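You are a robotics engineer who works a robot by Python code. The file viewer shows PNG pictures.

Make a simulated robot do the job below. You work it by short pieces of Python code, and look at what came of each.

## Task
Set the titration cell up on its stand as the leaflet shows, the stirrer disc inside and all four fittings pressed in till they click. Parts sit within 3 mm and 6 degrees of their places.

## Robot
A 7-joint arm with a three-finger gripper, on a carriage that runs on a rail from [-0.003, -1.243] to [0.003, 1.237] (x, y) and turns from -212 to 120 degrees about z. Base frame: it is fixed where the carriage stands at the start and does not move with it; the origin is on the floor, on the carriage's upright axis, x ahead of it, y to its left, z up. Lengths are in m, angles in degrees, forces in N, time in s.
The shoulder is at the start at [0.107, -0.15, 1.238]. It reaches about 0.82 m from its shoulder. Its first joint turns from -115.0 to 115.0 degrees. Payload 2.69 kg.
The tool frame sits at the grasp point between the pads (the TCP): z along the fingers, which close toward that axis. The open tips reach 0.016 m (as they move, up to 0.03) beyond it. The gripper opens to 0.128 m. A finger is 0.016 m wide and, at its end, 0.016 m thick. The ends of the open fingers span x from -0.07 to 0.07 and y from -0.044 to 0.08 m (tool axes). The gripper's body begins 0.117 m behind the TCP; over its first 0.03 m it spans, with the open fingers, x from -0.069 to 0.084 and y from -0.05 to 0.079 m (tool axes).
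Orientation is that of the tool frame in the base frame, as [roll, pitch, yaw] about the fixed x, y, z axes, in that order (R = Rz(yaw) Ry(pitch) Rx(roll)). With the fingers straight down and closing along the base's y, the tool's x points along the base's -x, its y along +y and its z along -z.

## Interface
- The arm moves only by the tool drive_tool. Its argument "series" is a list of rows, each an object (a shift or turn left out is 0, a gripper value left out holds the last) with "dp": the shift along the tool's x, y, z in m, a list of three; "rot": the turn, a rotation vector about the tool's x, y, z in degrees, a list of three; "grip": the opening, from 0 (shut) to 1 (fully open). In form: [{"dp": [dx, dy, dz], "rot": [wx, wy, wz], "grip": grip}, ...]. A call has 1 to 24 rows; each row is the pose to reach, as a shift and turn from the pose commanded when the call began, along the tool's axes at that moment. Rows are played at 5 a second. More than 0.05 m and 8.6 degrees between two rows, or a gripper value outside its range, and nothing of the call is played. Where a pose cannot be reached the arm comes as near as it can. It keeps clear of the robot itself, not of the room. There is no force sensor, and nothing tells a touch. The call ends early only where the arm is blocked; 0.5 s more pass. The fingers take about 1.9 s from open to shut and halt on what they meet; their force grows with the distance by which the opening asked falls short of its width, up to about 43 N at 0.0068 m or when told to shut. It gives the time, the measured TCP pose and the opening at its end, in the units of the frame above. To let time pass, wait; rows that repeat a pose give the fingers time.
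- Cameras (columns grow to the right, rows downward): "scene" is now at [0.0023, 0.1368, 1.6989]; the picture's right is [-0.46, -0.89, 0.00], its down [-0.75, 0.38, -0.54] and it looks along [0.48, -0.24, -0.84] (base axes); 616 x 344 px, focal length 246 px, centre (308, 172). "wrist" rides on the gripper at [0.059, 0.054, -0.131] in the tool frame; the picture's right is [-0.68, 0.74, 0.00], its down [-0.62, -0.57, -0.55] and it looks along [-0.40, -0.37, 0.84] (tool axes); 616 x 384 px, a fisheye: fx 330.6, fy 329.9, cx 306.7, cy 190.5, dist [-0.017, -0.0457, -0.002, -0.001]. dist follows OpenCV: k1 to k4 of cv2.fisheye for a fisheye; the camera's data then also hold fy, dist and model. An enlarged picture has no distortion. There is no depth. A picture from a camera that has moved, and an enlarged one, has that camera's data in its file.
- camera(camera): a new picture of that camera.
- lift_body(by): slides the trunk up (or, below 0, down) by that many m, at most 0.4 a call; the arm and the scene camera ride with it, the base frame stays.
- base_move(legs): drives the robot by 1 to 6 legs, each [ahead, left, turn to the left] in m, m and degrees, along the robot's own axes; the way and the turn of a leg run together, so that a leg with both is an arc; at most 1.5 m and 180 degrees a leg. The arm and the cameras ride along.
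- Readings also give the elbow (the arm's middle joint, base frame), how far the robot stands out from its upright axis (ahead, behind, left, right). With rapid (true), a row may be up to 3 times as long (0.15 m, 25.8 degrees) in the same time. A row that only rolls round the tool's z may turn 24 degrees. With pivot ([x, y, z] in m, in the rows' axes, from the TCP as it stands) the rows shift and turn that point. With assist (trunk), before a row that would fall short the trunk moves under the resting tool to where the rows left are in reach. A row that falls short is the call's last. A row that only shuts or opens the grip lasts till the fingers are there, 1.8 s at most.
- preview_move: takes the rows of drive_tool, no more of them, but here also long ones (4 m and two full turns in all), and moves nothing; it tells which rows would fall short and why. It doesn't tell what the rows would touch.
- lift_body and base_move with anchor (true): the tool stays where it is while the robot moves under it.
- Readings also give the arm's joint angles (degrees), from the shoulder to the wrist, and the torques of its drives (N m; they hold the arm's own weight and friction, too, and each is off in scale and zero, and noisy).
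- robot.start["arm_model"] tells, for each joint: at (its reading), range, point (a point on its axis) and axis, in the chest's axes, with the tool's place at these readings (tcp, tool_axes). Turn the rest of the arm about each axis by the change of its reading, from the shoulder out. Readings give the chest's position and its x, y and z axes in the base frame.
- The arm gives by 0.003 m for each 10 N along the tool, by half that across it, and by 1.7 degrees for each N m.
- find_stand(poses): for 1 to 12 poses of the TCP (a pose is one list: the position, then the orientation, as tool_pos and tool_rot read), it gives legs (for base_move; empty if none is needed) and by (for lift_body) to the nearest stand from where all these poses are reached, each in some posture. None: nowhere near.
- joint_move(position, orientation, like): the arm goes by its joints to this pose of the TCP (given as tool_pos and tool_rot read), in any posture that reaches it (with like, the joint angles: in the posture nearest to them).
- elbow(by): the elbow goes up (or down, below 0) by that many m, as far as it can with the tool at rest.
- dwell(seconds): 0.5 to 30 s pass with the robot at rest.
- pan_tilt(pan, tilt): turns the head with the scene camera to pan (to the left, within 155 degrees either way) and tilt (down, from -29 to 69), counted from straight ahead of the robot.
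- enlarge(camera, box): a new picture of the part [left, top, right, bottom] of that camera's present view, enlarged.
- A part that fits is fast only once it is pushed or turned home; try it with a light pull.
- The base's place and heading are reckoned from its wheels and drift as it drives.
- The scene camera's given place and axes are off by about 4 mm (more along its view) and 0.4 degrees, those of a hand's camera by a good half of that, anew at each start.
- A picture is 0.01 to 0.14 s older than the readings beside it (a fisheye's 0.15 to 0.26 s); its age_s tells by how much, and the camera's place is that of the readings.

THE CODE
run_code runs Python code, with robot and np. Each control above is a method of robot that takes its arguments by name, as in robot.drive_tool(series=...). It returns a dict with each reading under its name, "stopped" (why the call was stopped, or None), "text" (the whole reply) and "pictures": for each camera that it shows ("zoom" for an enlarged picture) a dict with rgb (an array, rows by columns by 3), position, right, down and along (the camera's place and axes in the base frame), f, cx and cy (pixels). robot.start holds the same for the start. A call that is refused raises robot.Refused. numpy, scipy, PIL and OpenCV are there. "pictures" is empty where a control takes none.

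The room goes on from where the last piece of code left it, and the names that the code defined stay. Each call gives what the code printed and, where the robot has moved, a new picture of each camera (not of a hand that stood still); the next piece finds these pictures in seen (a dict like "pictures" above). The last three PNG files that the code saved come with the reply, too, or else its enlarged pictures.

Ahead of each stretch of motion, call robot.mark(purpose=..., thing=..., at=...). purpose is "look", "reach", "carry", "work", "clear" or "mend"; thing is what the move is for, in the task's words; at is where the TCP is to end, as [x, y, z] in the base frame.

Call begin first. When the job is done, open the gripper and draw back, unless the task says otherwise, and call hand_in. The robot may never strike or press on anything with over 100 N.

Request:
begin()

```text
The code runs in /workdir/runs/start0.
clock: 0.0
tool_pos: [0.1585, -0.4343, 1.1528]
tool_rot: [-180.0, 0.0, -180.0]
opening: 0.1277
joint angles: [72.5, 7.2, 8.5, 116.0, -17.7, 65.0, -97.4]
joint torques: [-0.1, 0.0, -8.15, -4.27, -0.01, 0.0, 0.0]
elbow: [0.123, -0.226, 1.5359]
trunk travel left (down, up): [-0.875, 0.115]
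robot x, y, heading: [-0.0027, -0.0006, 0.0]
stands out: [0.239, 0.219, 1.447, 1.454]
chest position: [0.0, -0.0006, 1.2586]
chest axes: [[1.0, 0.0, 0.0], [0.0, 1.0, 0.0], [0.0, 0.0, 1.0]]
head pan, tilt: [-27.1, 57.6]
at 0 s; pictures: scene, wrist
```

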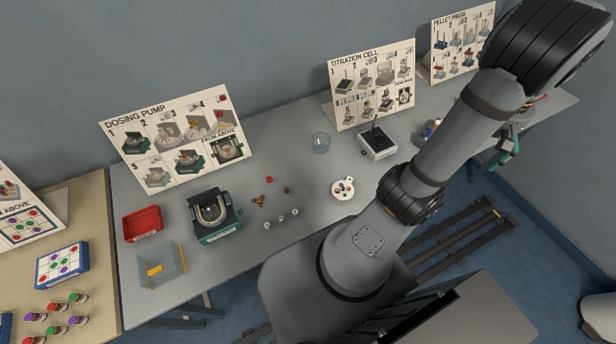

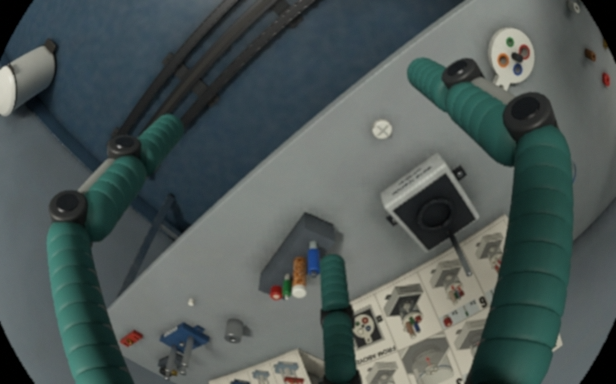

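```python
import numpy as np, cv2, json
from PIL import Image
print({k:v for k,v in robot.start.items() if k not in('pictures','text')})
for k,p in robot.start['pictures'].items():
    print(k,{a:b for a,b in p.items() if a!='rgb'})
r=robot.enlarge(camera='scene',box=[320,35,425,135])
print(r['text'])
Image.fromarray(r['pictures']['zoom']['rgb']).save('a.png')
print({a:b for a,b in r['pictures']['zoom'].items() if a!='rgb'})
r=robot.enlarge(camera='scene',box=[300,105,470,215])
Image.fromarray(r['pictures']['zoom']['rgb']).save('b.png')
```

```text
{'stopped': None, 'clock': 0.0, 'tool_pos': [0.1585, -0.4343, 1.1528], 'tool_rot': [-180.0, 0.0, -180.0], 'opening': 0.1277, 'joint angles': [72.5, 7.2, 8.5, 116.0, -17.7, 65.0, -97.4], 'joint torques': [-0.1, 0.0, -8.15, -4.27, -0.01, 0.0, 0.0], 'elbow': [0.123, -0.226, 1.5359], 'trunk travel left (down, up)': [-0.875, 0.115], 'robot x, y, heading': [-0.0027, -0.0006, 0.0], 'stands out': [0.239, 0.219, 1.447, 1.454], 'chest position': [0.0, -0.0006, 1.2586], 'chest axes': [[1.0, 0.0, 0.0], [0.0, 1.0, 0.0], [0.0, 0.0, 1.0]], 'head pan, tilt': [-27.1, 57.6], 'arm_model': {'at': [72.51, 7.21, 8.51, 116.0, -17.69, 65.05, -97.41], 'range': [[-112.0, 112.0], [-135.0, 135.0], [-18.0, 155.0], [2.0, 147.0], [-164.0, 164.0], [-164.0, 164.0], [-172.0, 172.0]], 'point': [[0.06, 0.0, -0.1], [0.1072, -0.1497, -0.02], [0.1072, -0.1498, 0.0], [0.121, -0.2258, 0.2788], [0.1355, -0.3058, 0.2655], [0.1588, -0.4343, 0.1757], [0.1588, -0.4343, 0.1057]], 'axis': [[0.0, 0.0, -1.0], [0.0, 0.0, -1.0], [0.984, 0.1784, 0.0], [0.984, 0.1784, 0.0], [0.147, -0.8108, -0.5665], [0.8587, -0.1117, -0.5002], [0.0, 0.0001, -1.0]], 'slides': [False, False, False, False, False, False, False], 'tcp': [0.1588, -0.4343, -0.1043], 'tool_axes': [[-1.0, 0.0, 0.0], [0.0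, 1.0, 0.0001], [0.0, 0.0001, -1.0]]}}
scene {'position': array([0.0023, 0.1368, 1.6989]), 'right': array([-0.4559, -0.89  ,  0.    ]), 'down': array([-0.7513,  0.3848, -0.5362]), 'along': array([ 0.4772, -0.2444, -0.8441]), 'f': 245.5, 'cx': 308.0, 'cy': 172.0, 'age_s': 0.016}
wrist {'position': array([ 0.1006, -0.3812,  1.2827]), 'right': array([ 0.6758,  0.737 , -0.0009]), 'down': array([ 0.6163, -0.5643,  0.5491]), 'along': array([ 0.4043, -0.3717, -0.8357]), 'f': 330.6, 'cx': 306.7, 'cy': 190.5, 'fy': 329.9, 'dist': array([-0.017 , -0.0457, -0.002 , -0.001 ]), 'model': 'fisheye', 'age_s': 0.222}
3.44 times; it has an f, cx and cy of its own
{'position': array([0.0023, 0.1368, 1.6989]), 'right': array([-0.4559, -0.89  ,  0.    ]), 'down': array([-0.7513,  0.3848, -0.5362]), 'along': array([ 0.4772, -0.2444, -0.8441]), 'f': 844.6, 'cx': 86.1, 'cy': 471.3, 'age_s': 0.016}
at 0 s; pictures: a.png, b.png
```

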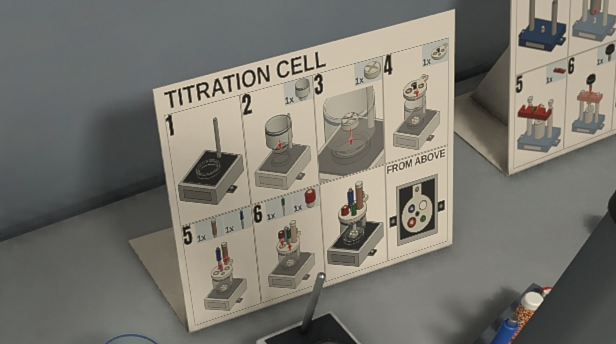

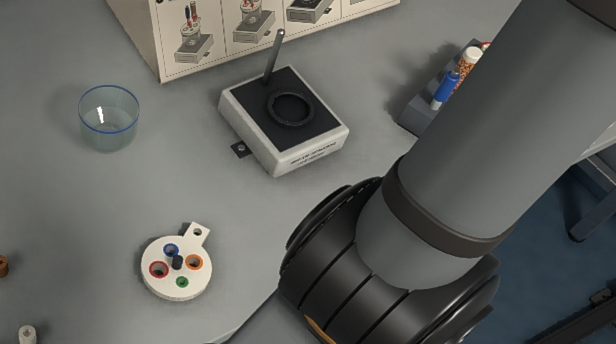

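```python
def zoom(cam,box,name=None,up=1):
    r=robot.enlarge(camera=cam,box=list(box))
    p=r['pictures']['zoom']
    if name:
        im=Image.fromarray(p['rgb'])
        if up!=1: im=im.resize((int(im.width*up),int(im.height*up)),Image.LANCZOS)
        im.save(name)
    return p
zoom('scene',[328,52,378,98],'a.png',2)
zoom('scene',[368,42,418,92],'b.png',2)
zoom('scene',[335,78,420,132],'c.png',2);
```

```text
at 0 s; pictures: a.png, b.png, c.png
```

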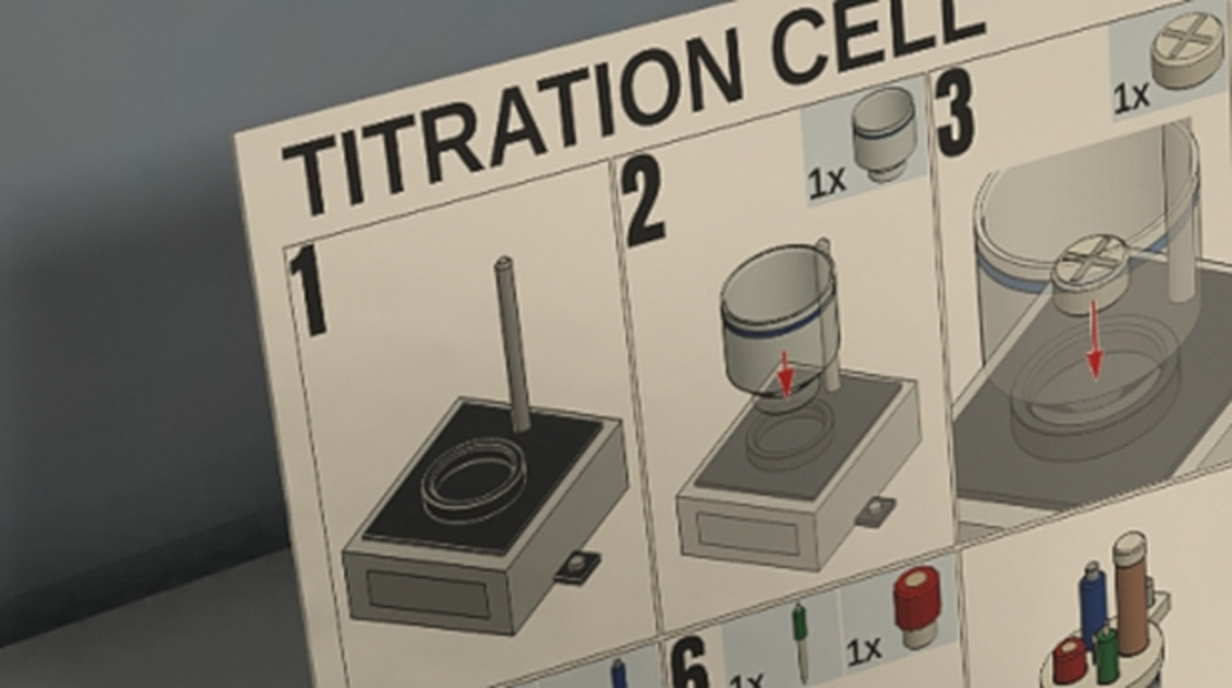

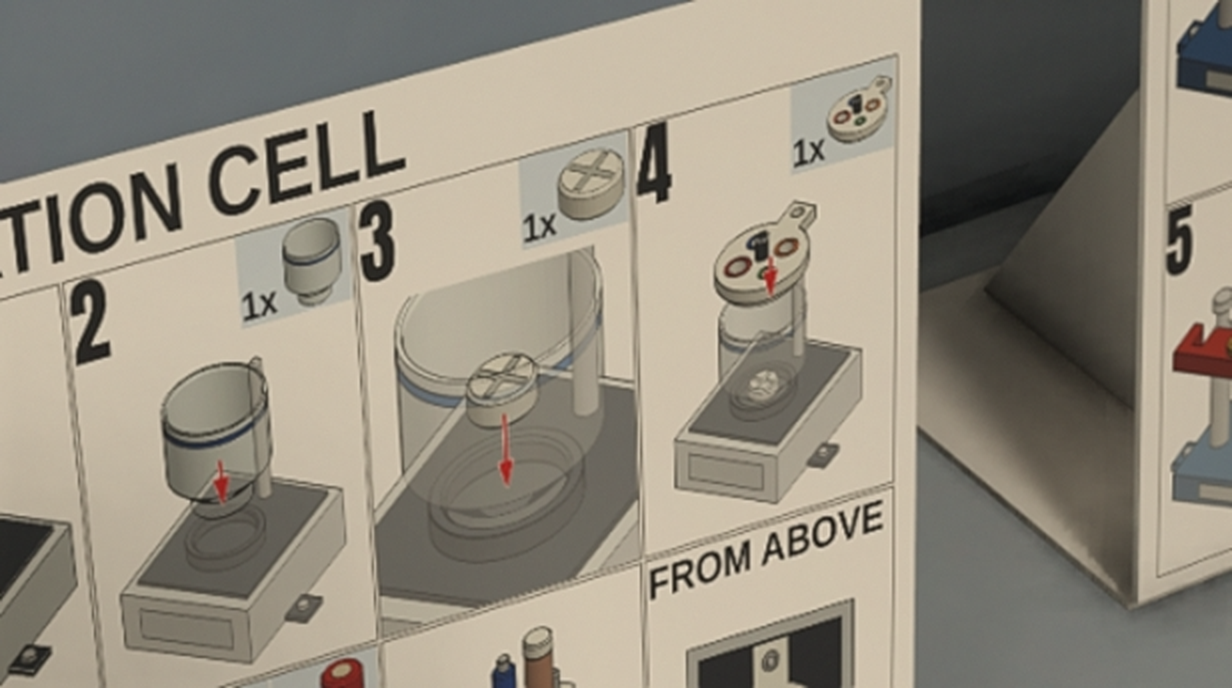

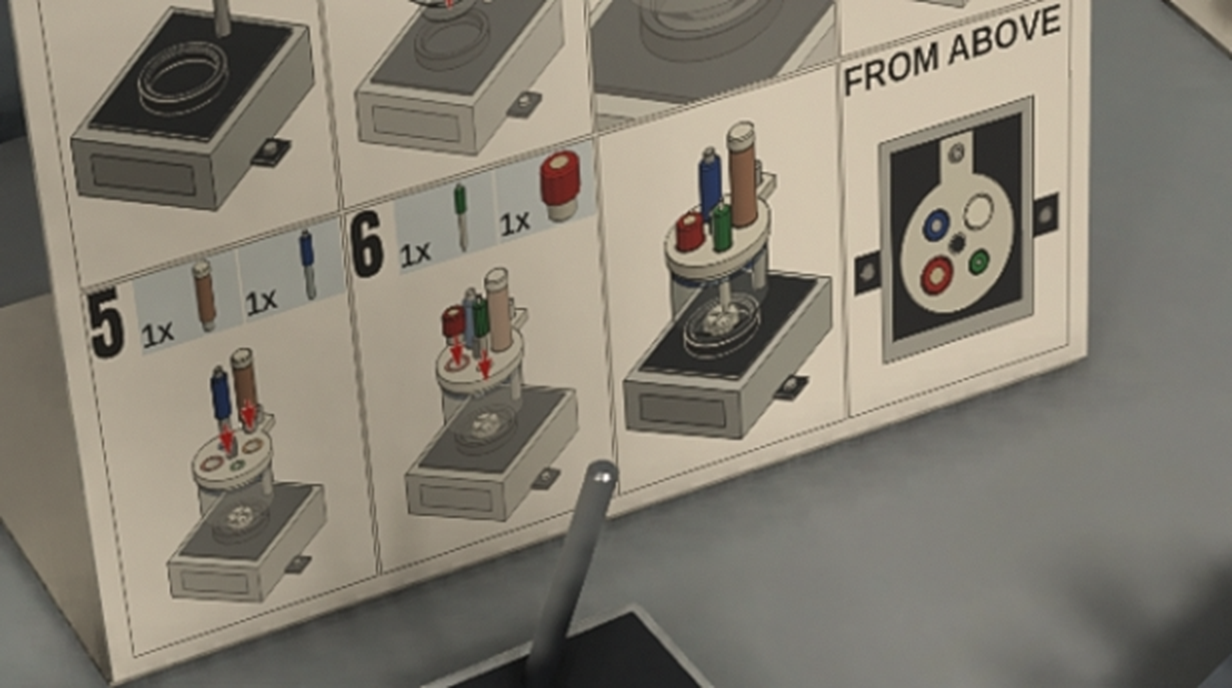

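```python
Z={}
Z['s_beaker']=zoom('scene',[298,125,348,160],'a.png',2)
Z['s_lid']=zoom('scene',[318,170,368,205],'b.png',2)
Z['s_stand']=zoom('scene',[345,108,410,165],'c.png',2);
```

```text
at 0 s; pictures: a.png, b.png, c.png
```

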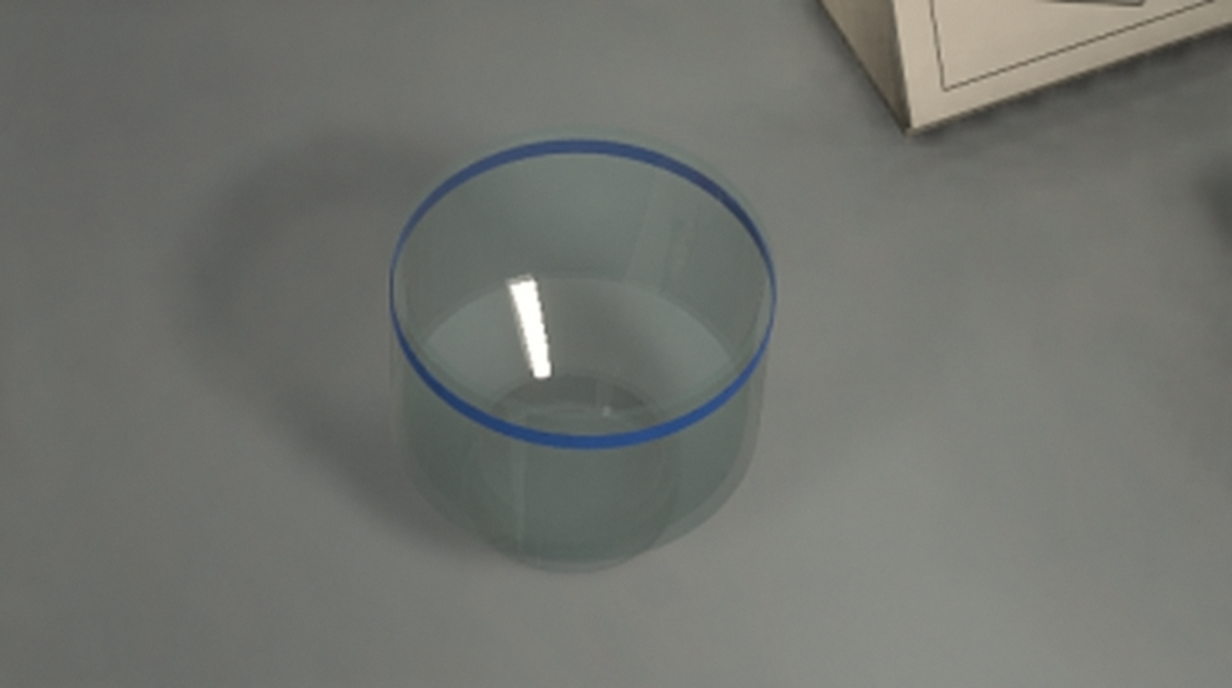

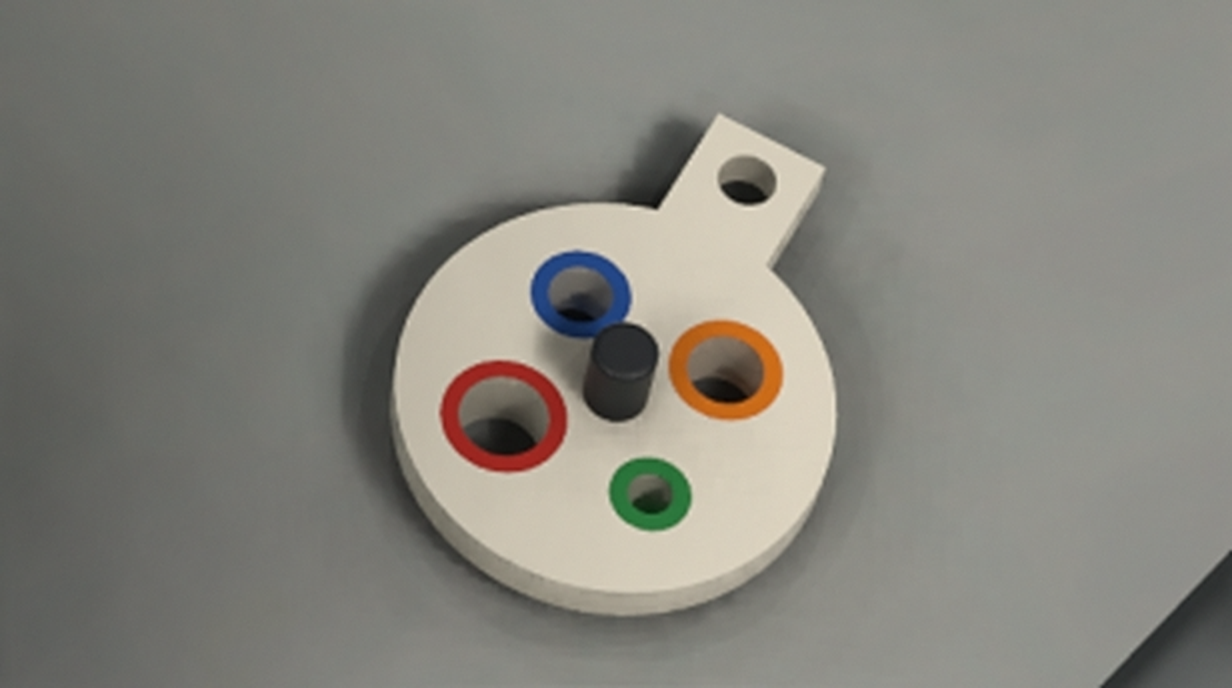

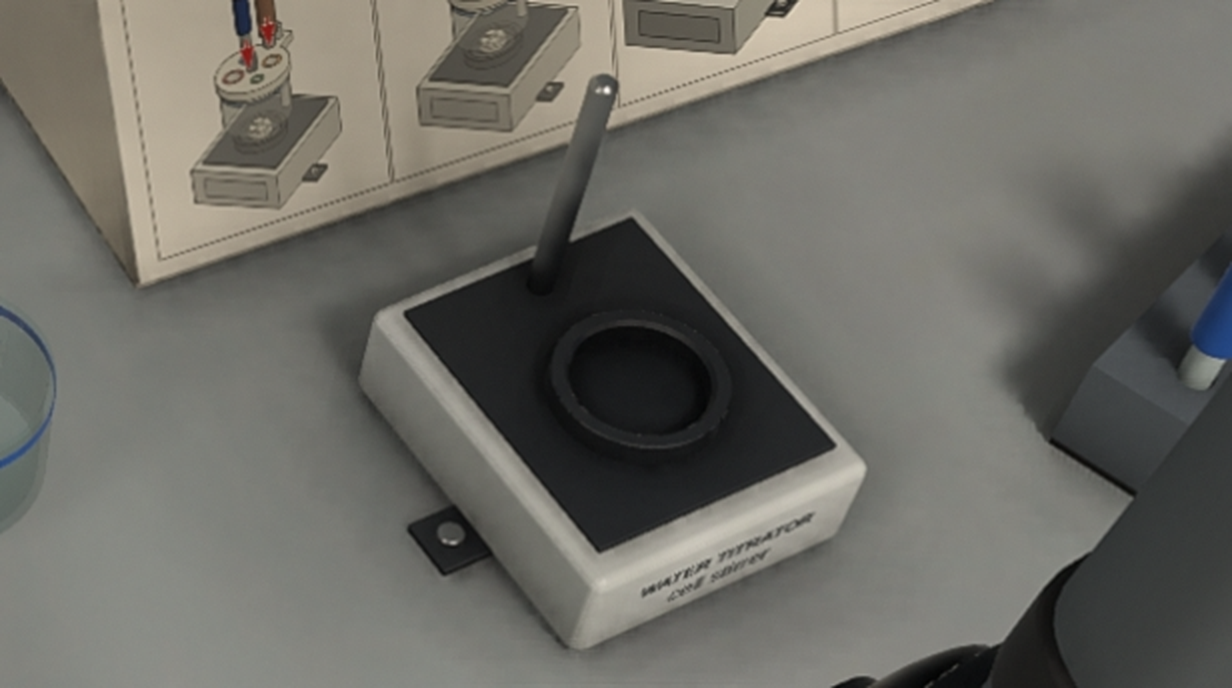

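```python
Z['w_rack']=zoom('wrist',[245,205,355,310],'a.png',2)
Z['w_stand']=zoom('wrist',[360,110,500,285],'b.png',2)
Z['w_lid']=zoom('wrist',[470,15,555,100],'c.png',2);
for k in Z: print(k,{a:b for a,b in Z[k].items() if a!='rgb'},Z[k]['rgb'].shape)
```

```text
s_beaker {'position': array([0.0023, 0.1368, 1.6989]), 'right': array([-0.4559, -0.89  ,  0.    ]), 'down': array([-0.7513,  0.3848, -0.5362]), 'along': array([ 0.4772, -0.2444, -0.8441]), 'f': 2413.1, 'cx': 160.6, 'cy': 461.9, 'age_s': 0.016} (344, 616, 3)
s_lid {'position': array([0.0023, 0.1368, 1.6989]), 'right': array([-0.4559, -0.89  ,  0.    ]), 'down': array([-0.7513,  0.3848, -0.5362]), 'along': array([ 0.4772, -0.2444, -0.8441]), 'f': 2413.1, 'cx': -36.0, 'cy': 19.7, 'age_s': 0.016} (344, 616, 3)
s_stand {'position': array([0.0023, 0.1368, 1.6989]), 'right': array([-0.4559, -0.89  ,  0.    ]), 'down': array([-0.7513,  0.3848, -0.5362]), 'along': array([ 0.4772, -0.2444, -0.8441]), 'f': 1481.7, 'cx': -111.4, 'cy': 386.2, 'age_s': 0.016} (344, 616, 3)
w_rack {'position': array([ 0.1006, -0.3812,  1.2827]), 'right': array([ 0.6758,  0.737 , -0.0009]), 'down': array([ 0.6163, -0.5643,  0.5491]), 'along': array([ 0.4043, -0.3717, -0.8357]), 'f': 1743.1, 'cx': 346.4, 'cy': -66.4, 'age_s': 0.222} (616, 616, 3)
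w_stand {'position': array([ 0.1006, -0.3812,  1.2827]), 'right': array([ 0.6758,  0.737 , -0.0009]), 'down': array([ 0.6163, -0.5643,  0.5491]), 'along': array([ 0.4043, -0.3717, -0.8357]), 'f': 975.8, 'cx': -112.9, 'cy': 281.4, 'age_s': 0.222} (616, 616, 3)
w_lid {'position': array([ 0.1006, -0.3812,  1.2827]), 'right': array([ 0.6758,  0.737 , -0.0009]), 'down': array([ 0.6163, -0.5643,  0.5491]), 'along': array([ 0.4043, -0.3717, -0.8357]), 'f': 939.2, 'cx': -527.6, 'cy': 859.2, 'age_s': 0.222} (616, 616, 3)
at 0 s; pictures: a.png, b.png, c.png
```

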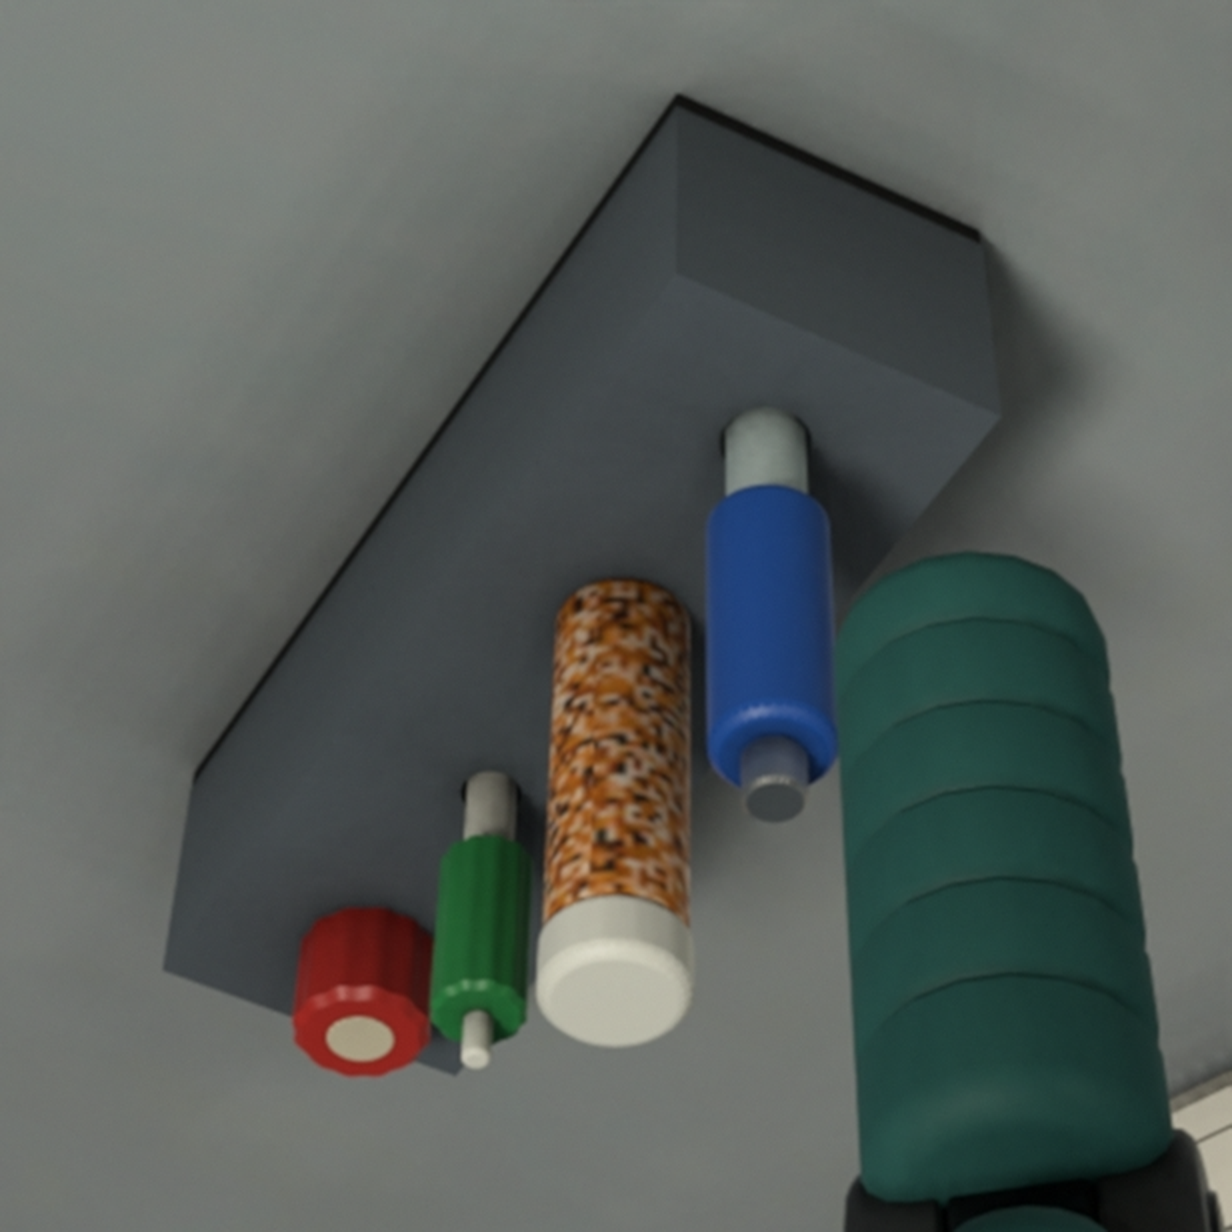

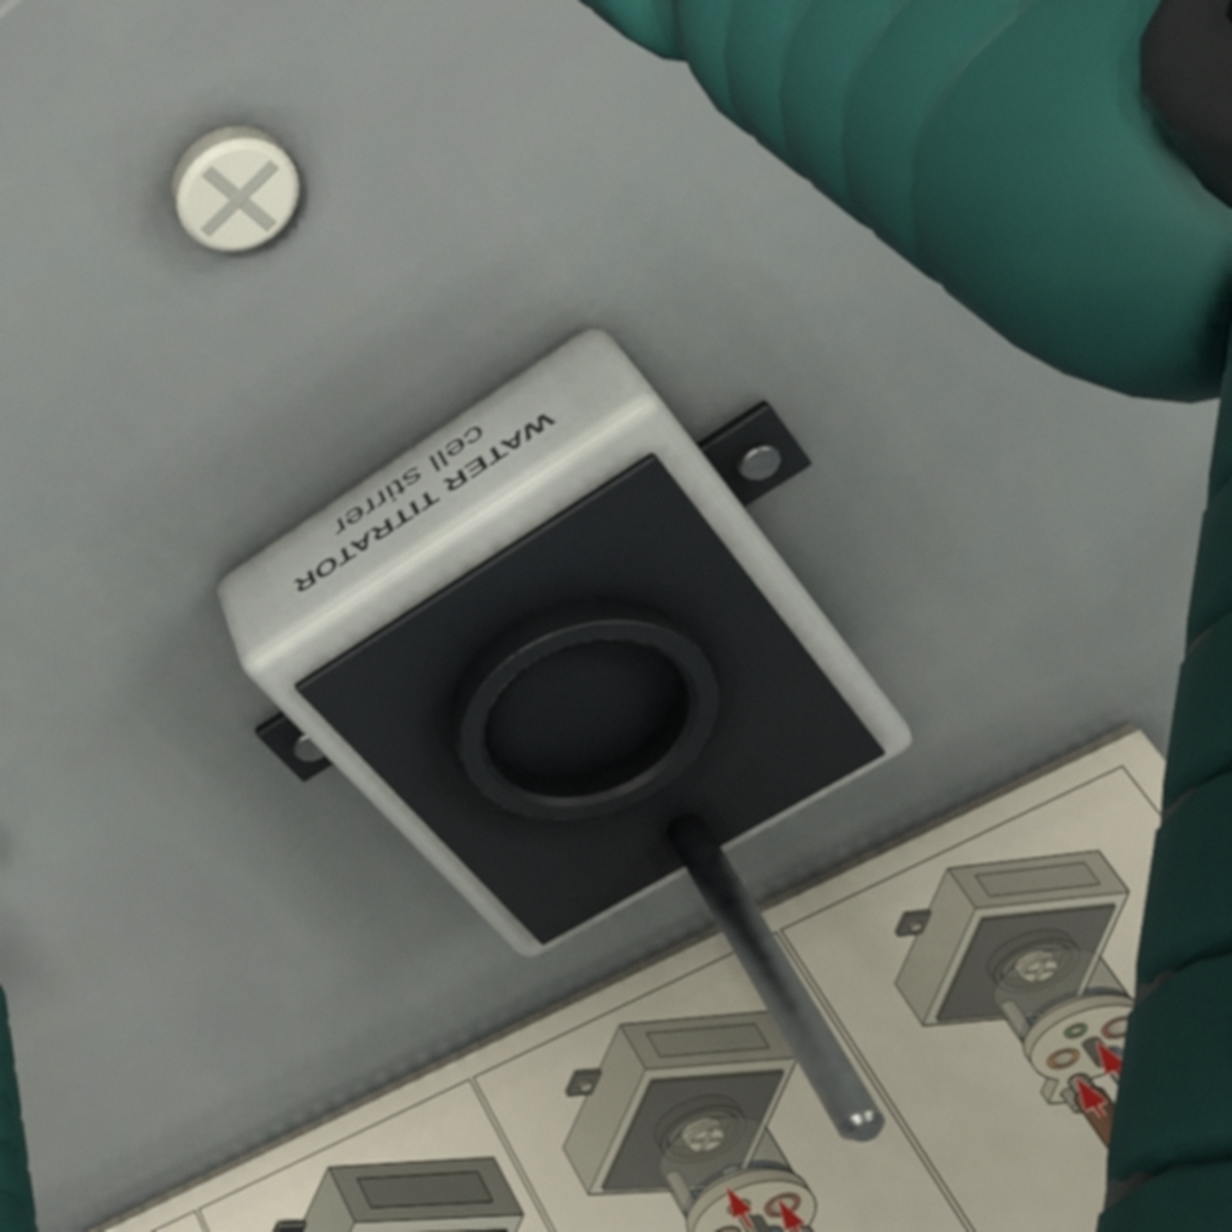

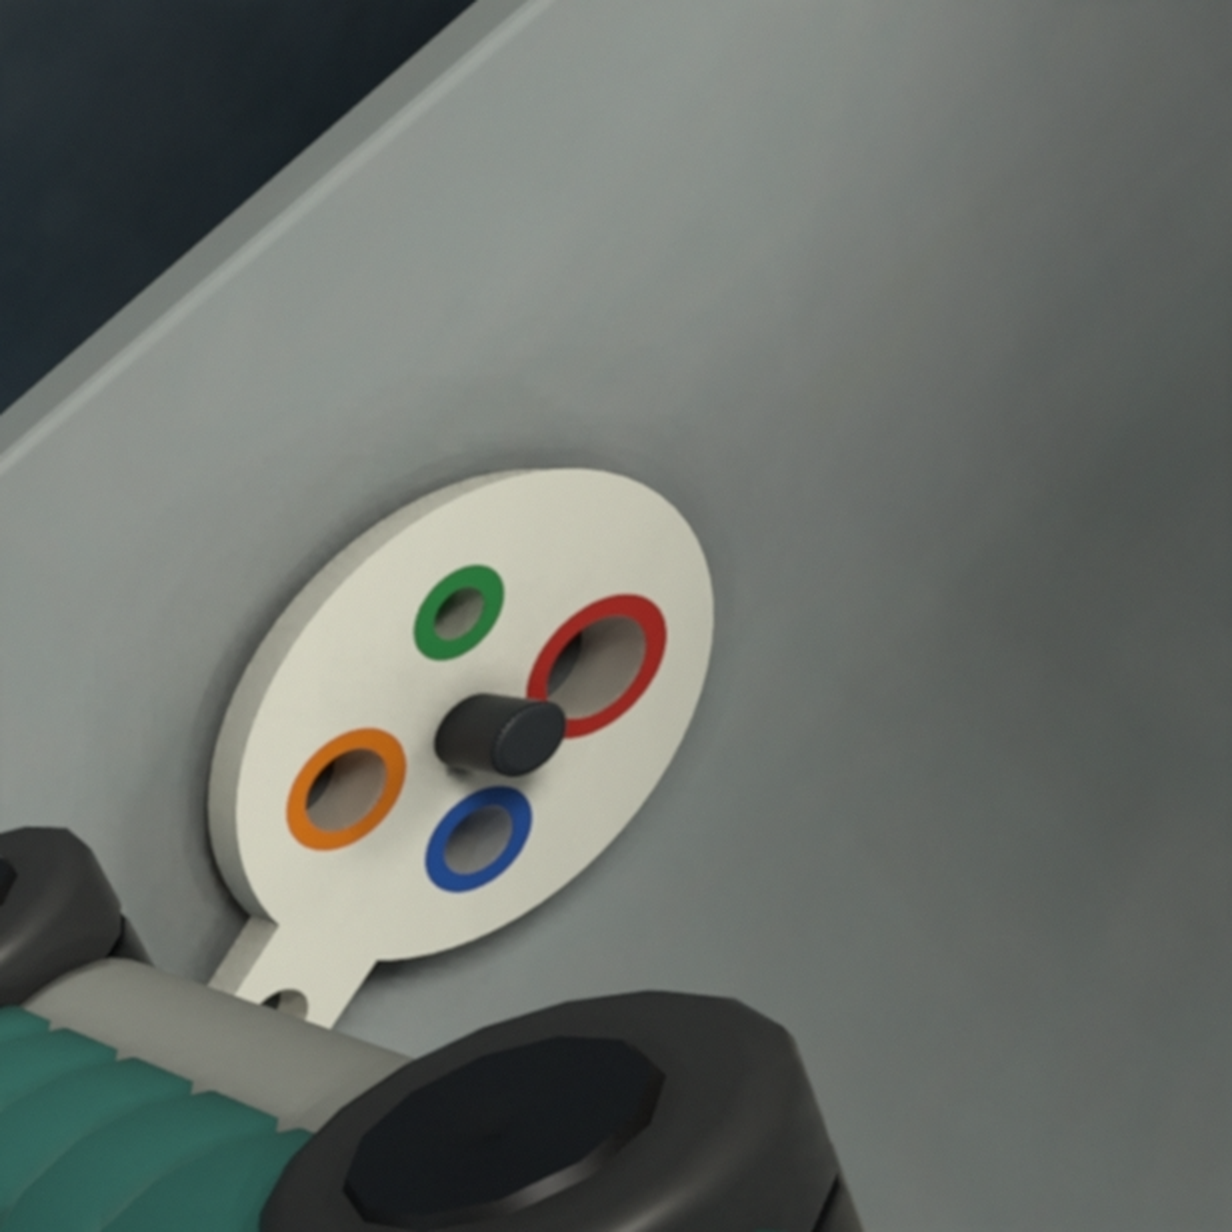

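```python
from scipy.spatial.transform import Rotation as Rot
from scipy.optimize import least_squares
np.set_printoptions(precision=4,suppress=True,linewidth=150)
def axes(p):
    M=np.array([p['right'],p['down'],p['along']],float).T
    U,S,Vt=np.linalg.svd(M); return U@Vt
def ray(p,u,v,up=1):
    u=u/up; v=v/up
    if p.get('model')=='fisheye':
        K=np.array([[p['f'],0,p['cx']],[0,p['fy'],p['cy']],[0,0,1]])
        x,y=cv2.fisheye.undistortPoints(np.array([[[u,v]]],float),K,np.array(p['dist']))[0,0]
    else:
        x=(u-p['cx'])/p['f']; y=(v-p['cy'])/p['f']
    d=axes(p)@np.array([x,y,1.]); return np.array(p['position'],float),d/np.linalg.norm(d)
def proj(p,X,up=1):
    X=np.atleast_2d(X); c=(X-p['position'])@axes(p)
    if p.get('model')=='fisheye':
        r=np.hypot(c[:,0],c[:,1]); th=np.arctan2(r,c[:,2]); k=p['dist']
        td=th*(1+k[0]*th**2+k[1]*th**4+k[2]*th**6+k[3]*th**8)
        return np.c_[p['f']*td*c[:,0]/r+p['cx'],p['fy']*td*c[:,1]/r+p['cy']]*up
    return np.c_[p['f']*c[:,0]/c[:,2]+p['cx'],p['f']*c[:,1]/c[:,2]+p['cy']]*up
def onz(p,u,v,z,up=1):
    o,d=ray(p,u,v,up); return o+d*(z-o[2])/d[2]
def tri(*rays):
    A=np.zeros((3,3));b=np.zeros(3)
    for o,d in rays:
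        M=np.eye(3)-np.outer(d,d);A+=M;b+=M@o
    X=np.linalg.solve(A,b)
    return X,[round(float(np.linalg.norm(np.cross(X-o,d)))*1000,2) for o,d in rays]
for n,a,b in [('red',(504,416),(597,666)),('green',(650,494),(459,612)),('orange',(726,370),(346,789)),('blue',(581,294),(479,839)),('knob',(625,350),(530,737)),('c1',(658,208),(377,961)),('c2',(768,266),(279,925))]:
    print(n,tri(ray(Z['s_lid'],*a,2),ray(Z['w_lid'],*b,2)))
for n,a,b in [('pl FL',(598,552),(655,455)),('pl FR',(836,446),(296,686)),('pl BL',(403,313),(886,754)),('pl BR',(633,217),(541,945)),('rodtop',(603,86),(862,1122)),('ring',(640,380),(589,714)),('screw',(451,533),(760,463)),('tab1',(408,527),(812,463)),('tab2',(443,574),(766,402))]:
    print(n,tri(ray(Z['s_stand'],*a,2),ray(Z['w_stand'],*b,2)))
```

```text
red (array([ 0.3425, -0.1643,  0.8645]), [2.67, 2.67])
green (array([ 0.315 , -0.1809,  0.8643]), [2.71, 2.71])
orange (array([ 0.3315, -0.2084,  0.8642]), [2.67, 2.67])
blue (array([ 0.3591, -0.1919,  0.8642]), [2.64, 2.64])
knob (array([ 0.3371, -0.1863,  0.8813]), [2.88, 2.88])
c1 (array([ 0.3691, -0.2159,  0.8641]), [2.59, 2.59])
c2 (array([ 0.3478, -0.2284,  0.8642]), [2.47, 2.47])
pl FL (array([ 0.4102, -0.3854,  0.8884]), [1.97, 1.97])
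pl FR (array([ 0.4101, -0.4858,  0.8884]), [2.14, 2.14])
pl BL (array([ 0.5299, -0.3854,  0.8892]), [1.53, 1.53])
pl BR (array([ 0.5306, -0.4865,  0.8885]), [1.74, 1.74])
rodtop (array([ 0.518 , -0.4353,  0.9885]), [1.6, 1.6])
ring (array([ 0.4588, -0.4345,  0.8991]), [2.68, 2.68])
screw (array([ 0.4593, -0.3672,  0.8518]), [2.21, 2.21])
tab1 (array([ 0.4706, -0.3571,  0.8486]), [1.9, 1.9])
tab2 (array([ 0.4481, -0.3574,  0.8468]), [2.29, 2.29])
at 0 s; pictures: none, as the robot has not moved
```

```python
p=Z['s_beaker']
for z in (0.90,0.91,0.92):
    P=np.array([onz(p,*q,z,2) for q in [(390,290),(777,293),(583,146),(584,442)]])
    print(z,P.mean(0),np.linalg.norm(P[0]-P[1]),np.linalg.norm(P[2]-P[3]))
print('foot near',onz(p,572,572,0.845,2))
p=Z['w_stand']
for z in (0.855,0.86):
    P=np.array([onz(p,*q,z,2) for q in [(175,195),(299,192),(238,137),(236,251)]]);print(z,P.mean(0),np.linalg.norm(P[0]-P[1]),np.linalg.norm(P[2]-P[3]))
p=Z['w_rack']
for q in [(679,94),(980,232),(194,772)]: print(onz(p,*q,0.845,2))
for z in (0.885,0.89,0.895):
    print(z,[onz(p,*q,z,2) for q in [(678,273),(1001,415),(164,968),(458,1076)]])
Z['s_rack']=zoom('scene',[400,108,460,160],'a.png',2)
zoom('scene',[380,75,420,118],'b.png',2)
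zoom('scene',[338,88,385,130],'c.png',2);
```

```text
0.9 [ 0.5711 -0.2176  0.9   ] 0.08276176135095563 0.081825638451636
0.91 [ 0.564  -0.2131  0.91  ] 0.08172581490770925 0.08080140965639718
0.92 [ 0.5568 -0.2087  0.92  ] 0.08068986846446281 0.07977718086115838
foot near [ 0.5415 -0.2013  0.845 ]
0.855 [ 0.3046 -0.4223  0.855 ] 0.028820762221675907 0.028488641788488464
0.86 [ 0.3022 -0.4218  0.86  ] 0.02848383491022311 0.028155597110110057
[ 0.3423 -0.6063  0.845 ]
[ 0.3955 -0.5893  0.845 ]
[ 0.3959 -0.7751  0.845 ]
0.885 [array([ 0.3444, -0.6082,  0.885 ]), array([ 0.3982, -0.5909,  0.885 ]), array([ 0.3987, -0.7786,  0.885 ]), array([ 0.4535, -0.7615,  0.885 ])]
0.89 [array([ 0.3413, -0.6054,  0.89  ]), array([ 0.3945, -0.5883,  0.89  ]), array([ 0.395 , -0.7736,  0.89  ]), array([ 0.449 , -0.7567,  0.89  ])]
0.895 [array([ 0.3383, -0.6025,  0.895 ]), array([ 0.3907, -0.5856,  0.895 ]), array([ 0.3912, -0.7686,  0.895 ]), array([ 0.4446, -0.752 ,  0.895 ])]
at 0 s; pictures: a.png, b.png, c.png
```

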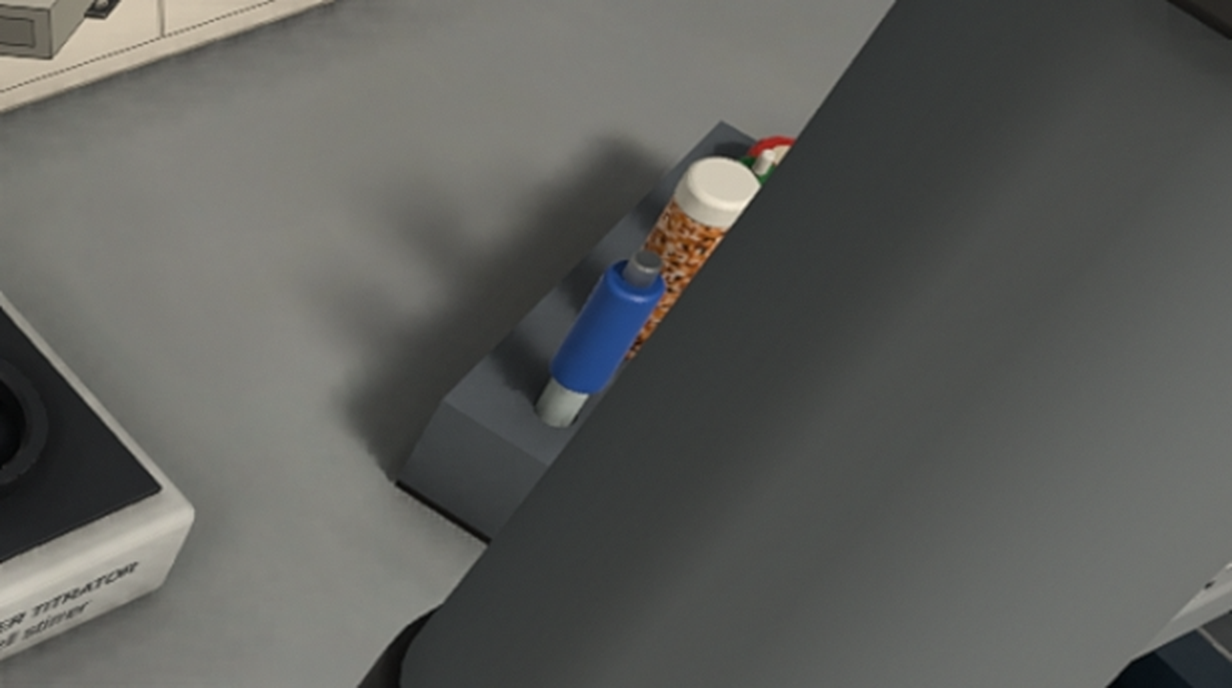

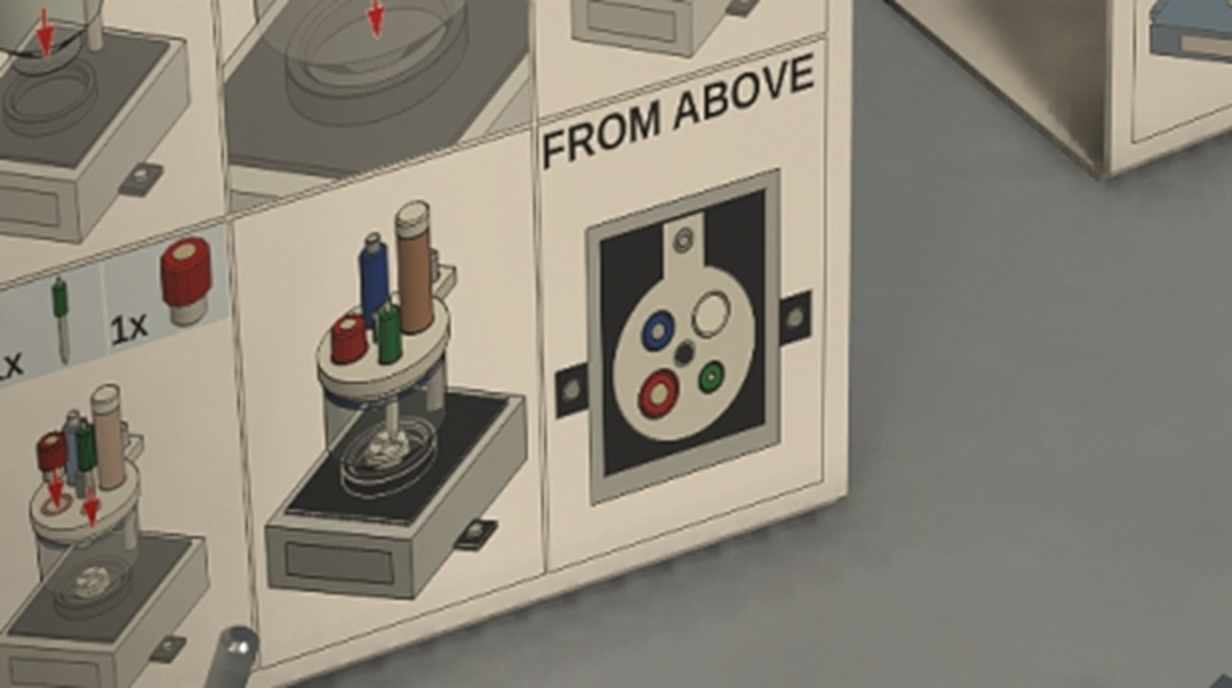

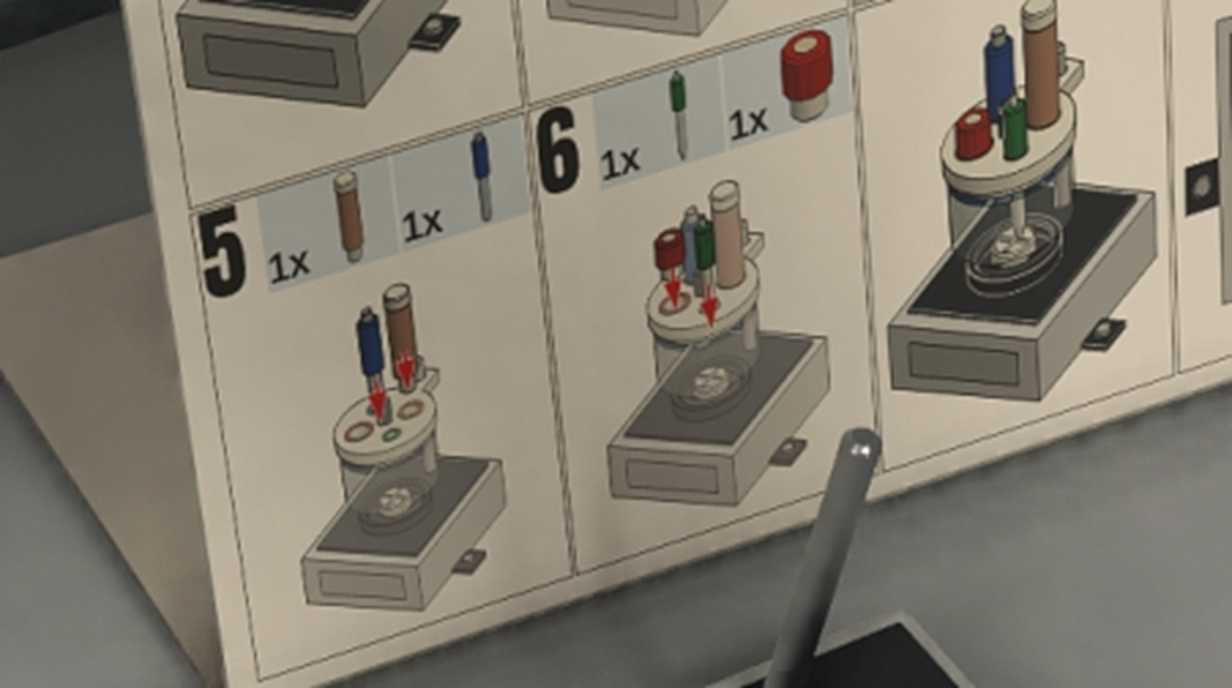

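```python
for n,a,b in [('blue top',(647,261),(775,801)),('orange top',(724,181),(614,998)),('green top',(767,155),(476,1058)),('rack c',(445,397),(1001,415)),('rack bottom',(396,485),(980,232)),('rack far',(722,121),(458,1076)),('bluehole',(560,412),(765,440))]:
    print(n,tri(ray(Z['s_rack'],*a,2),ray(Z['w_rack'],*b,2)))
p=Z['w_rack']
for n,q in [('blue',(765,440)),('orange',(624,625)),('green',(490,795)),('red',(368,950))]: print(n,onz(p,*q,0.888,2))
poses=[[0.56,-0.21,0.92,180,0,180],[0.56,-0.21,1.03,180,0,180],[0.337,-0.186,0.89,180,0,180],[0.303,-0.422,0.87,180,0,180],[0.459,-0.435,0.92,180,0,180],[0.459,-0.435,1.12,180,0,180],[0.42,-0.75,0.91,180,0,180],[0.42,-0.75,1.05,180,0,180],[0.38,-0.62,1.08,180,0,180]]
print(robot.find_stand(poses=poses))
```

```text
blue top (array([ 0.3823, -0.6247,  0.9529]), [1.31, 1.31])
orange top (array([ 0.397 , -0.6691,  0.9532]), [1.26, 1.26])
green top (array([ 0.41  , -0.7112,  0.9336]), [0.93, 0.93])
rack c (array([ 0.3994, -0.5918,  0.8869]), [2.41, 2.41])
rack bottom (array([ 0.3987, -0.5913,  0.8434]), [1.95, 1.95])
rack far (array([ 0.4564, -0.765 ,  0.8829]), [1.05, 1.05])
bluehole (array([ 0.3779, -0.6208,  0.8875]), [1.77, 1.77])
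blue [ 0.3757 -0.619   0.888 ]
orange [ 0.3898 -0.6616  0.888 ]
green [ 0.4034 -0.7045  0.888 ]
red [ 0.4168 -0.7466  0.888 ]
{'stopped': None, 'text': 'legs: [[-0.0007, -0.3021, 0.0], [0.0, 0.0, 30.0]]\nby: 0.0', 'legs': [[-0.0007, -0.3021, 0.0], [0.0, 0.0, 30.0]], 'by': 0.0, 'pictures': {}}
at 0 s; pictures: scene, wrist
```

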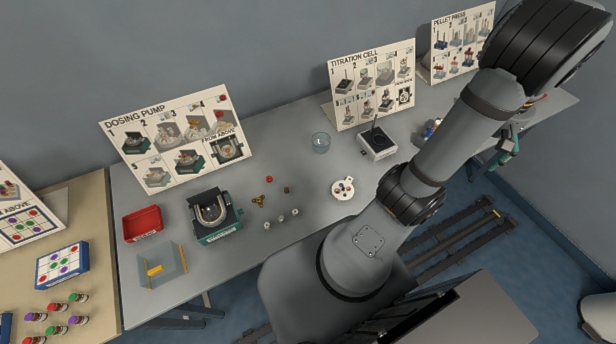

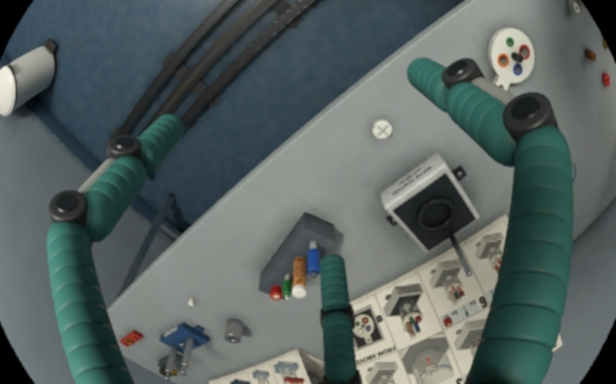

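```python
AM=robot.start['arm_model']
def fk(q):
    R=np.eye(3);t=np.zeros(3);pts=[]
    for i in range(7):
        a=np.array(AM['axis'][i]);a=a/np.linalg.norm(a);p=np.array(AM['point'][i])
        pts.append(R@p+t)
        Ri=Rot.from_rotvec(a*np.radians(q[i]-AM['at'][i])).as_matrix()
        t=t+R@(p-Ri@p);R=R@Ri
    return R@np.array(AM['tcp'])+t,R@np.array(AM['tool_axes']).T,pts
def Rd(psi): return Rot.from_euler('z',psi,degrees=True).as_matrix()@np.diag([-1.,1,-1])
rng=np.array(AM['range'])
def ik(P,R,chest,q1,q0=None):
    q0=np.array(AM['at'] if q0 is None else q0,float)
    def f(x):
        p,Rr,_=fk(np.r_[q1,x]);return np.r_[(p+chest-P)*100,Rot.from_matrix(Rr.T@R).as_rotvec()*10]
    s=least_squares(f,q0[1:],bounds=(rng[1:,0],rng[1:,1]))
    return np.r_[q1,s.x].round(0),round(np.linalg.norm(s.fun),3)
T={'beaker':([0.56,-0.21,0.91],-30),'beakerup':([0.56,-0.21,1.0],-30),'lid':([0.337,-0.186,0.87],31),'disc':([0.303,-0.422,0.87],0),'stand':([0.459,-0.435,0.93],-30),'standup':([0.459,-0.435,1.1],0),'red':([0.42,-0.75,0.91],0),'redup':([0.42,-0.75,1.05],0)}
for by in (-0.28,-0.33):
  for q1 in (40,70):
    print(by,q1)
    for k,(P,psi) in T.items(): print('  ',k,*ik(np.array(P),Rd(psi),np.array([0,by,1.2586]),q1))
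p=robot.start['pictures']['scene']
print('leaflet corners',onz(Z['s_beaker'],910,132,0.845,2),onz(p,414,107,0.845))
```

```text
-0.28 40
   beaker [ 40. -64.  60.  89.  -9.  36.  45.] 0.0
   beakerup [ 40. -64.  47.  91. -13.  49.  41.] 0.0
   lid [ 40. -91.  57. 134.   3. -13.  23.] 0.0
   disc [ 40. -21.  62. 147.   5. -21. -13.] 2.007
   stand [ 40. -29.  45. 130.  -2.   6.  17.] 0.0
   standup [ 40. -29.  14. 124. -13.  49. -24.] 0.0
   red [ 40.  17.  63.  80. -11.  43. -68.] 0.0
   redup [ 40.  17.  45.  80. -17.  64. -74.] 0.0
-0.28 70
   beaker [ 70. -96.  75.  50. -17.  64.  39.] 0.0
   beakerup [ 70. -96.  64.  53. -21.  74.  35.] 0.0
   lid [  70. -117.   59.  114.   -2.    9.   14.] 0.0
   disc [ 70. -72.  60. 147.   8. -30.   9.] 0.115
   stand [ 70. -69.  49. 113.  -5.  21.  23.] 0.0
   standup [ 70. -69.  24. 108. -15.  57. -16.] 0.0
   red [ 70. -24.  64.  78. -11.  44. -58.] 0.0
   redup [ 70. -24.  46.  78. -18.  66. -64.] 0.0
-0.33 40
   beaker [ 40. -70.  63.  80. -11.  42.  49.] 0.0
   beakerup [ 40. -70.  51.  82. -15.  55.  46.] 0.0
   lid [ 40. -97.  57. 124.   0.  -1.  27.] 0.0
   disc [ 40. -44.  63. 147.   5. -21.   9.] 2.2
   stand [ 40. -39.  44. 131.  -1.   5.  28.] 0.0
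   standup [ 40. -39.  13. 126. -13.  48. -14.] 0.0
   red [ 40.  13.  58.  95.  -8.  31. -61.] 0.0
   redup [ 40.  13.  38.  95. -15.  55. -68.] 0.0
-0.33 70
   beaker [  70. -101.   89.   19.  -25.   86.   36.] 0.0
   beakerup [  70. -101.   74.   30.  -27.   90.   34.] 0.0
   lid [  70. -123.   62.  102.   -5.   18.   17.] 0.0
   disc [  70.  -81.   59.  146.  164.   30. -169.] 0.636
   stand [ 70. -77.  49. 112.  -5.  21.  32.] 0.0
   standup [ 70. -77.  24. 107. -15.  57.  -8.] 0.0
   red [ 70. -28.  59.  91.  -9.  34. -50.] 0.0
   redup [ 70. -28.  40.  91. -15.  57. -57.] 0.0
leaflet corners [ 0.6176 -0.3332  0.845 ] [ 0.5852 -0.7517  0.845 ]
at 0 s; pictures: none, as the robot has not moved
```

```python
def rpy(R): return Rot.from_matrix(R).as_euler('xyz',degrees=True).tolist()
for by in (-0.2,-0.23,-0.26,-0.3):
    poses=[[P[0],P[1]-by,P[2]]+rpy(Rd(psi)) for P,psi in T.values()]
    print(by,robot.find_stand(poses=poses)['text'].replace('\n',' '))
P0=np.array(robot.start['tool_pos']);R0=Rd(0)
def row(P,R,P0,R0,g=None):
    d={'dp':(R0.T@(np.array(P)-P0)).tolist(),'rot':Rot.from_matrix(R0.T@R).as_rotvec(degrees=True).tolist()}
    if g is not None:d['grip']=float(g)
    return d
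by=-0.25
seq=[([0.33,-0.55,1.1],0),([0.5,-0.25,1.05],-30),([0.56,-0.21,0.91],-30),([0.56,-0.21,1.0],-30),([0.459,-0.435,1.0],-30),([0.459,-0.435,0.94],-30),([0.459,-0.435,1.03],-30),([0.303,-0.422,0.98],0),([0.303,-0.422,0.87],0),([0.303,-0.422,1.0],0),([0.459,-0.435,1.0],0),([0.337,-0.186,1.0],31),([0.337,-0.186,0.87],31),([0.337,-0.186,1.03],31),([0.459,-0.435,1.03],90),([0.42,-0.75,1.05],30),([0.42,-0.75,0.91],30)]
print(robot.preview_move(series=[row(np.array(P)-[0,by,0],Rd(s),P0,R0) for P,s in seq])['text'])
```

```text
-0.2 legs: [[-0.0002, -0.0771, 0.0], [0.0, 0.0, 15.0]] by: 0.0
-0.23 legs: [[-0.0002, -0.0771, 0.0], [0.0, 0.0, 30.0]] by: 0.0
-0.26 legs: [[0.0, 0.0, 15.0]] by: 0.0
-0.3 legs: [[0.0, 0.0, 30.0]] by: 0.0
every row is in reach
at 0 s; pictures: scene, wrist
```

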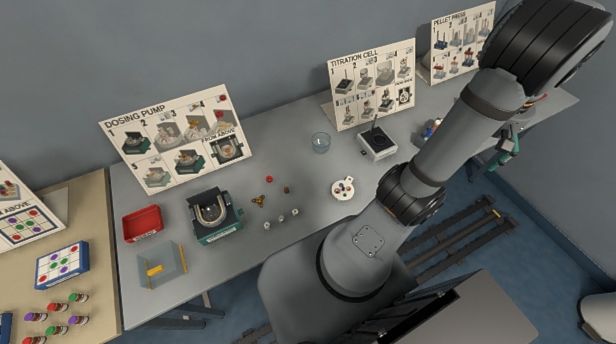

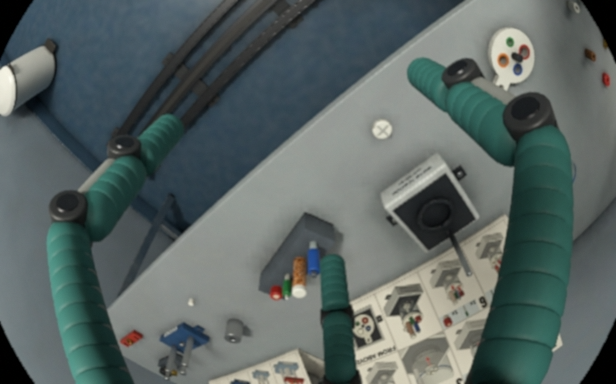

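```python
def show(r):
    for k in ('stopped','clock','tool_pos','tool_rot','opening','joint angles','joint torques','chest position','robot x, y, heading'):
        if k in r: print(k,r[k],end=' | ')
    print()
robot.mark(purpose='reach',thing='titration cell beaker',at=[0.16,-0.68,1.15])
r=robot.base_move(legs=[[0,-0.25,0]]);show(r);print(r['text'])
for k,p in r['pictures'].items(): print(k,{a:b for a,b in p.items() if a!='rgb'})
```

```text
stopped None | clock 1.7 | tool_pos [0.1595, -0.6898, 1.1531] | tool_rot [179.7, 0.1, -179.7] | opening 0.1277 | joint angles [72.6, 7.2, 8.7, 115.8, -17.7, 65.3, -97.5] | joint torques [-0.34, -0.11, -8.51, -4.36, 0.13, 0.11, -0.05] | chest position [0.0, -0.2561, 1.2574] | robot x, y, heading [-0.0018, -0.2549, 0.2] | 
clock: 1.7
tool_pos: [0.1595, -0.6898, 1.1531]
tool_rot: [179.7, 0.1, -179.7]
opening: 0.1277
joint angles: [72.6, 7.2, 8.7, 115.8, -17.7, 65.3, -97.5]
joint torques: [-0.34, -0.11, -8.51, -4.36, 0.13, 0.11, -0.05]
elbow: [0.1232, -0.4764, 1.5375]
trunk travel left (down, up): [-0.875, 0.115]
robot x, y, heading: [-0.0018, -0.2549, 0.2]
stands out: [0.239, 0.219, 1.7, 1.201]
chest position: [0.0, -0.2561, 1.2574]
chest axes: [[1.0, 0.0029, 0.0002], [-0.0029, 1.0, 0.0026], [-0.0002, -0.0026, 1.0]]
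head pan, tilt: [-27.1, 57.6]
at 2 s; pictures: scene, wrist
```

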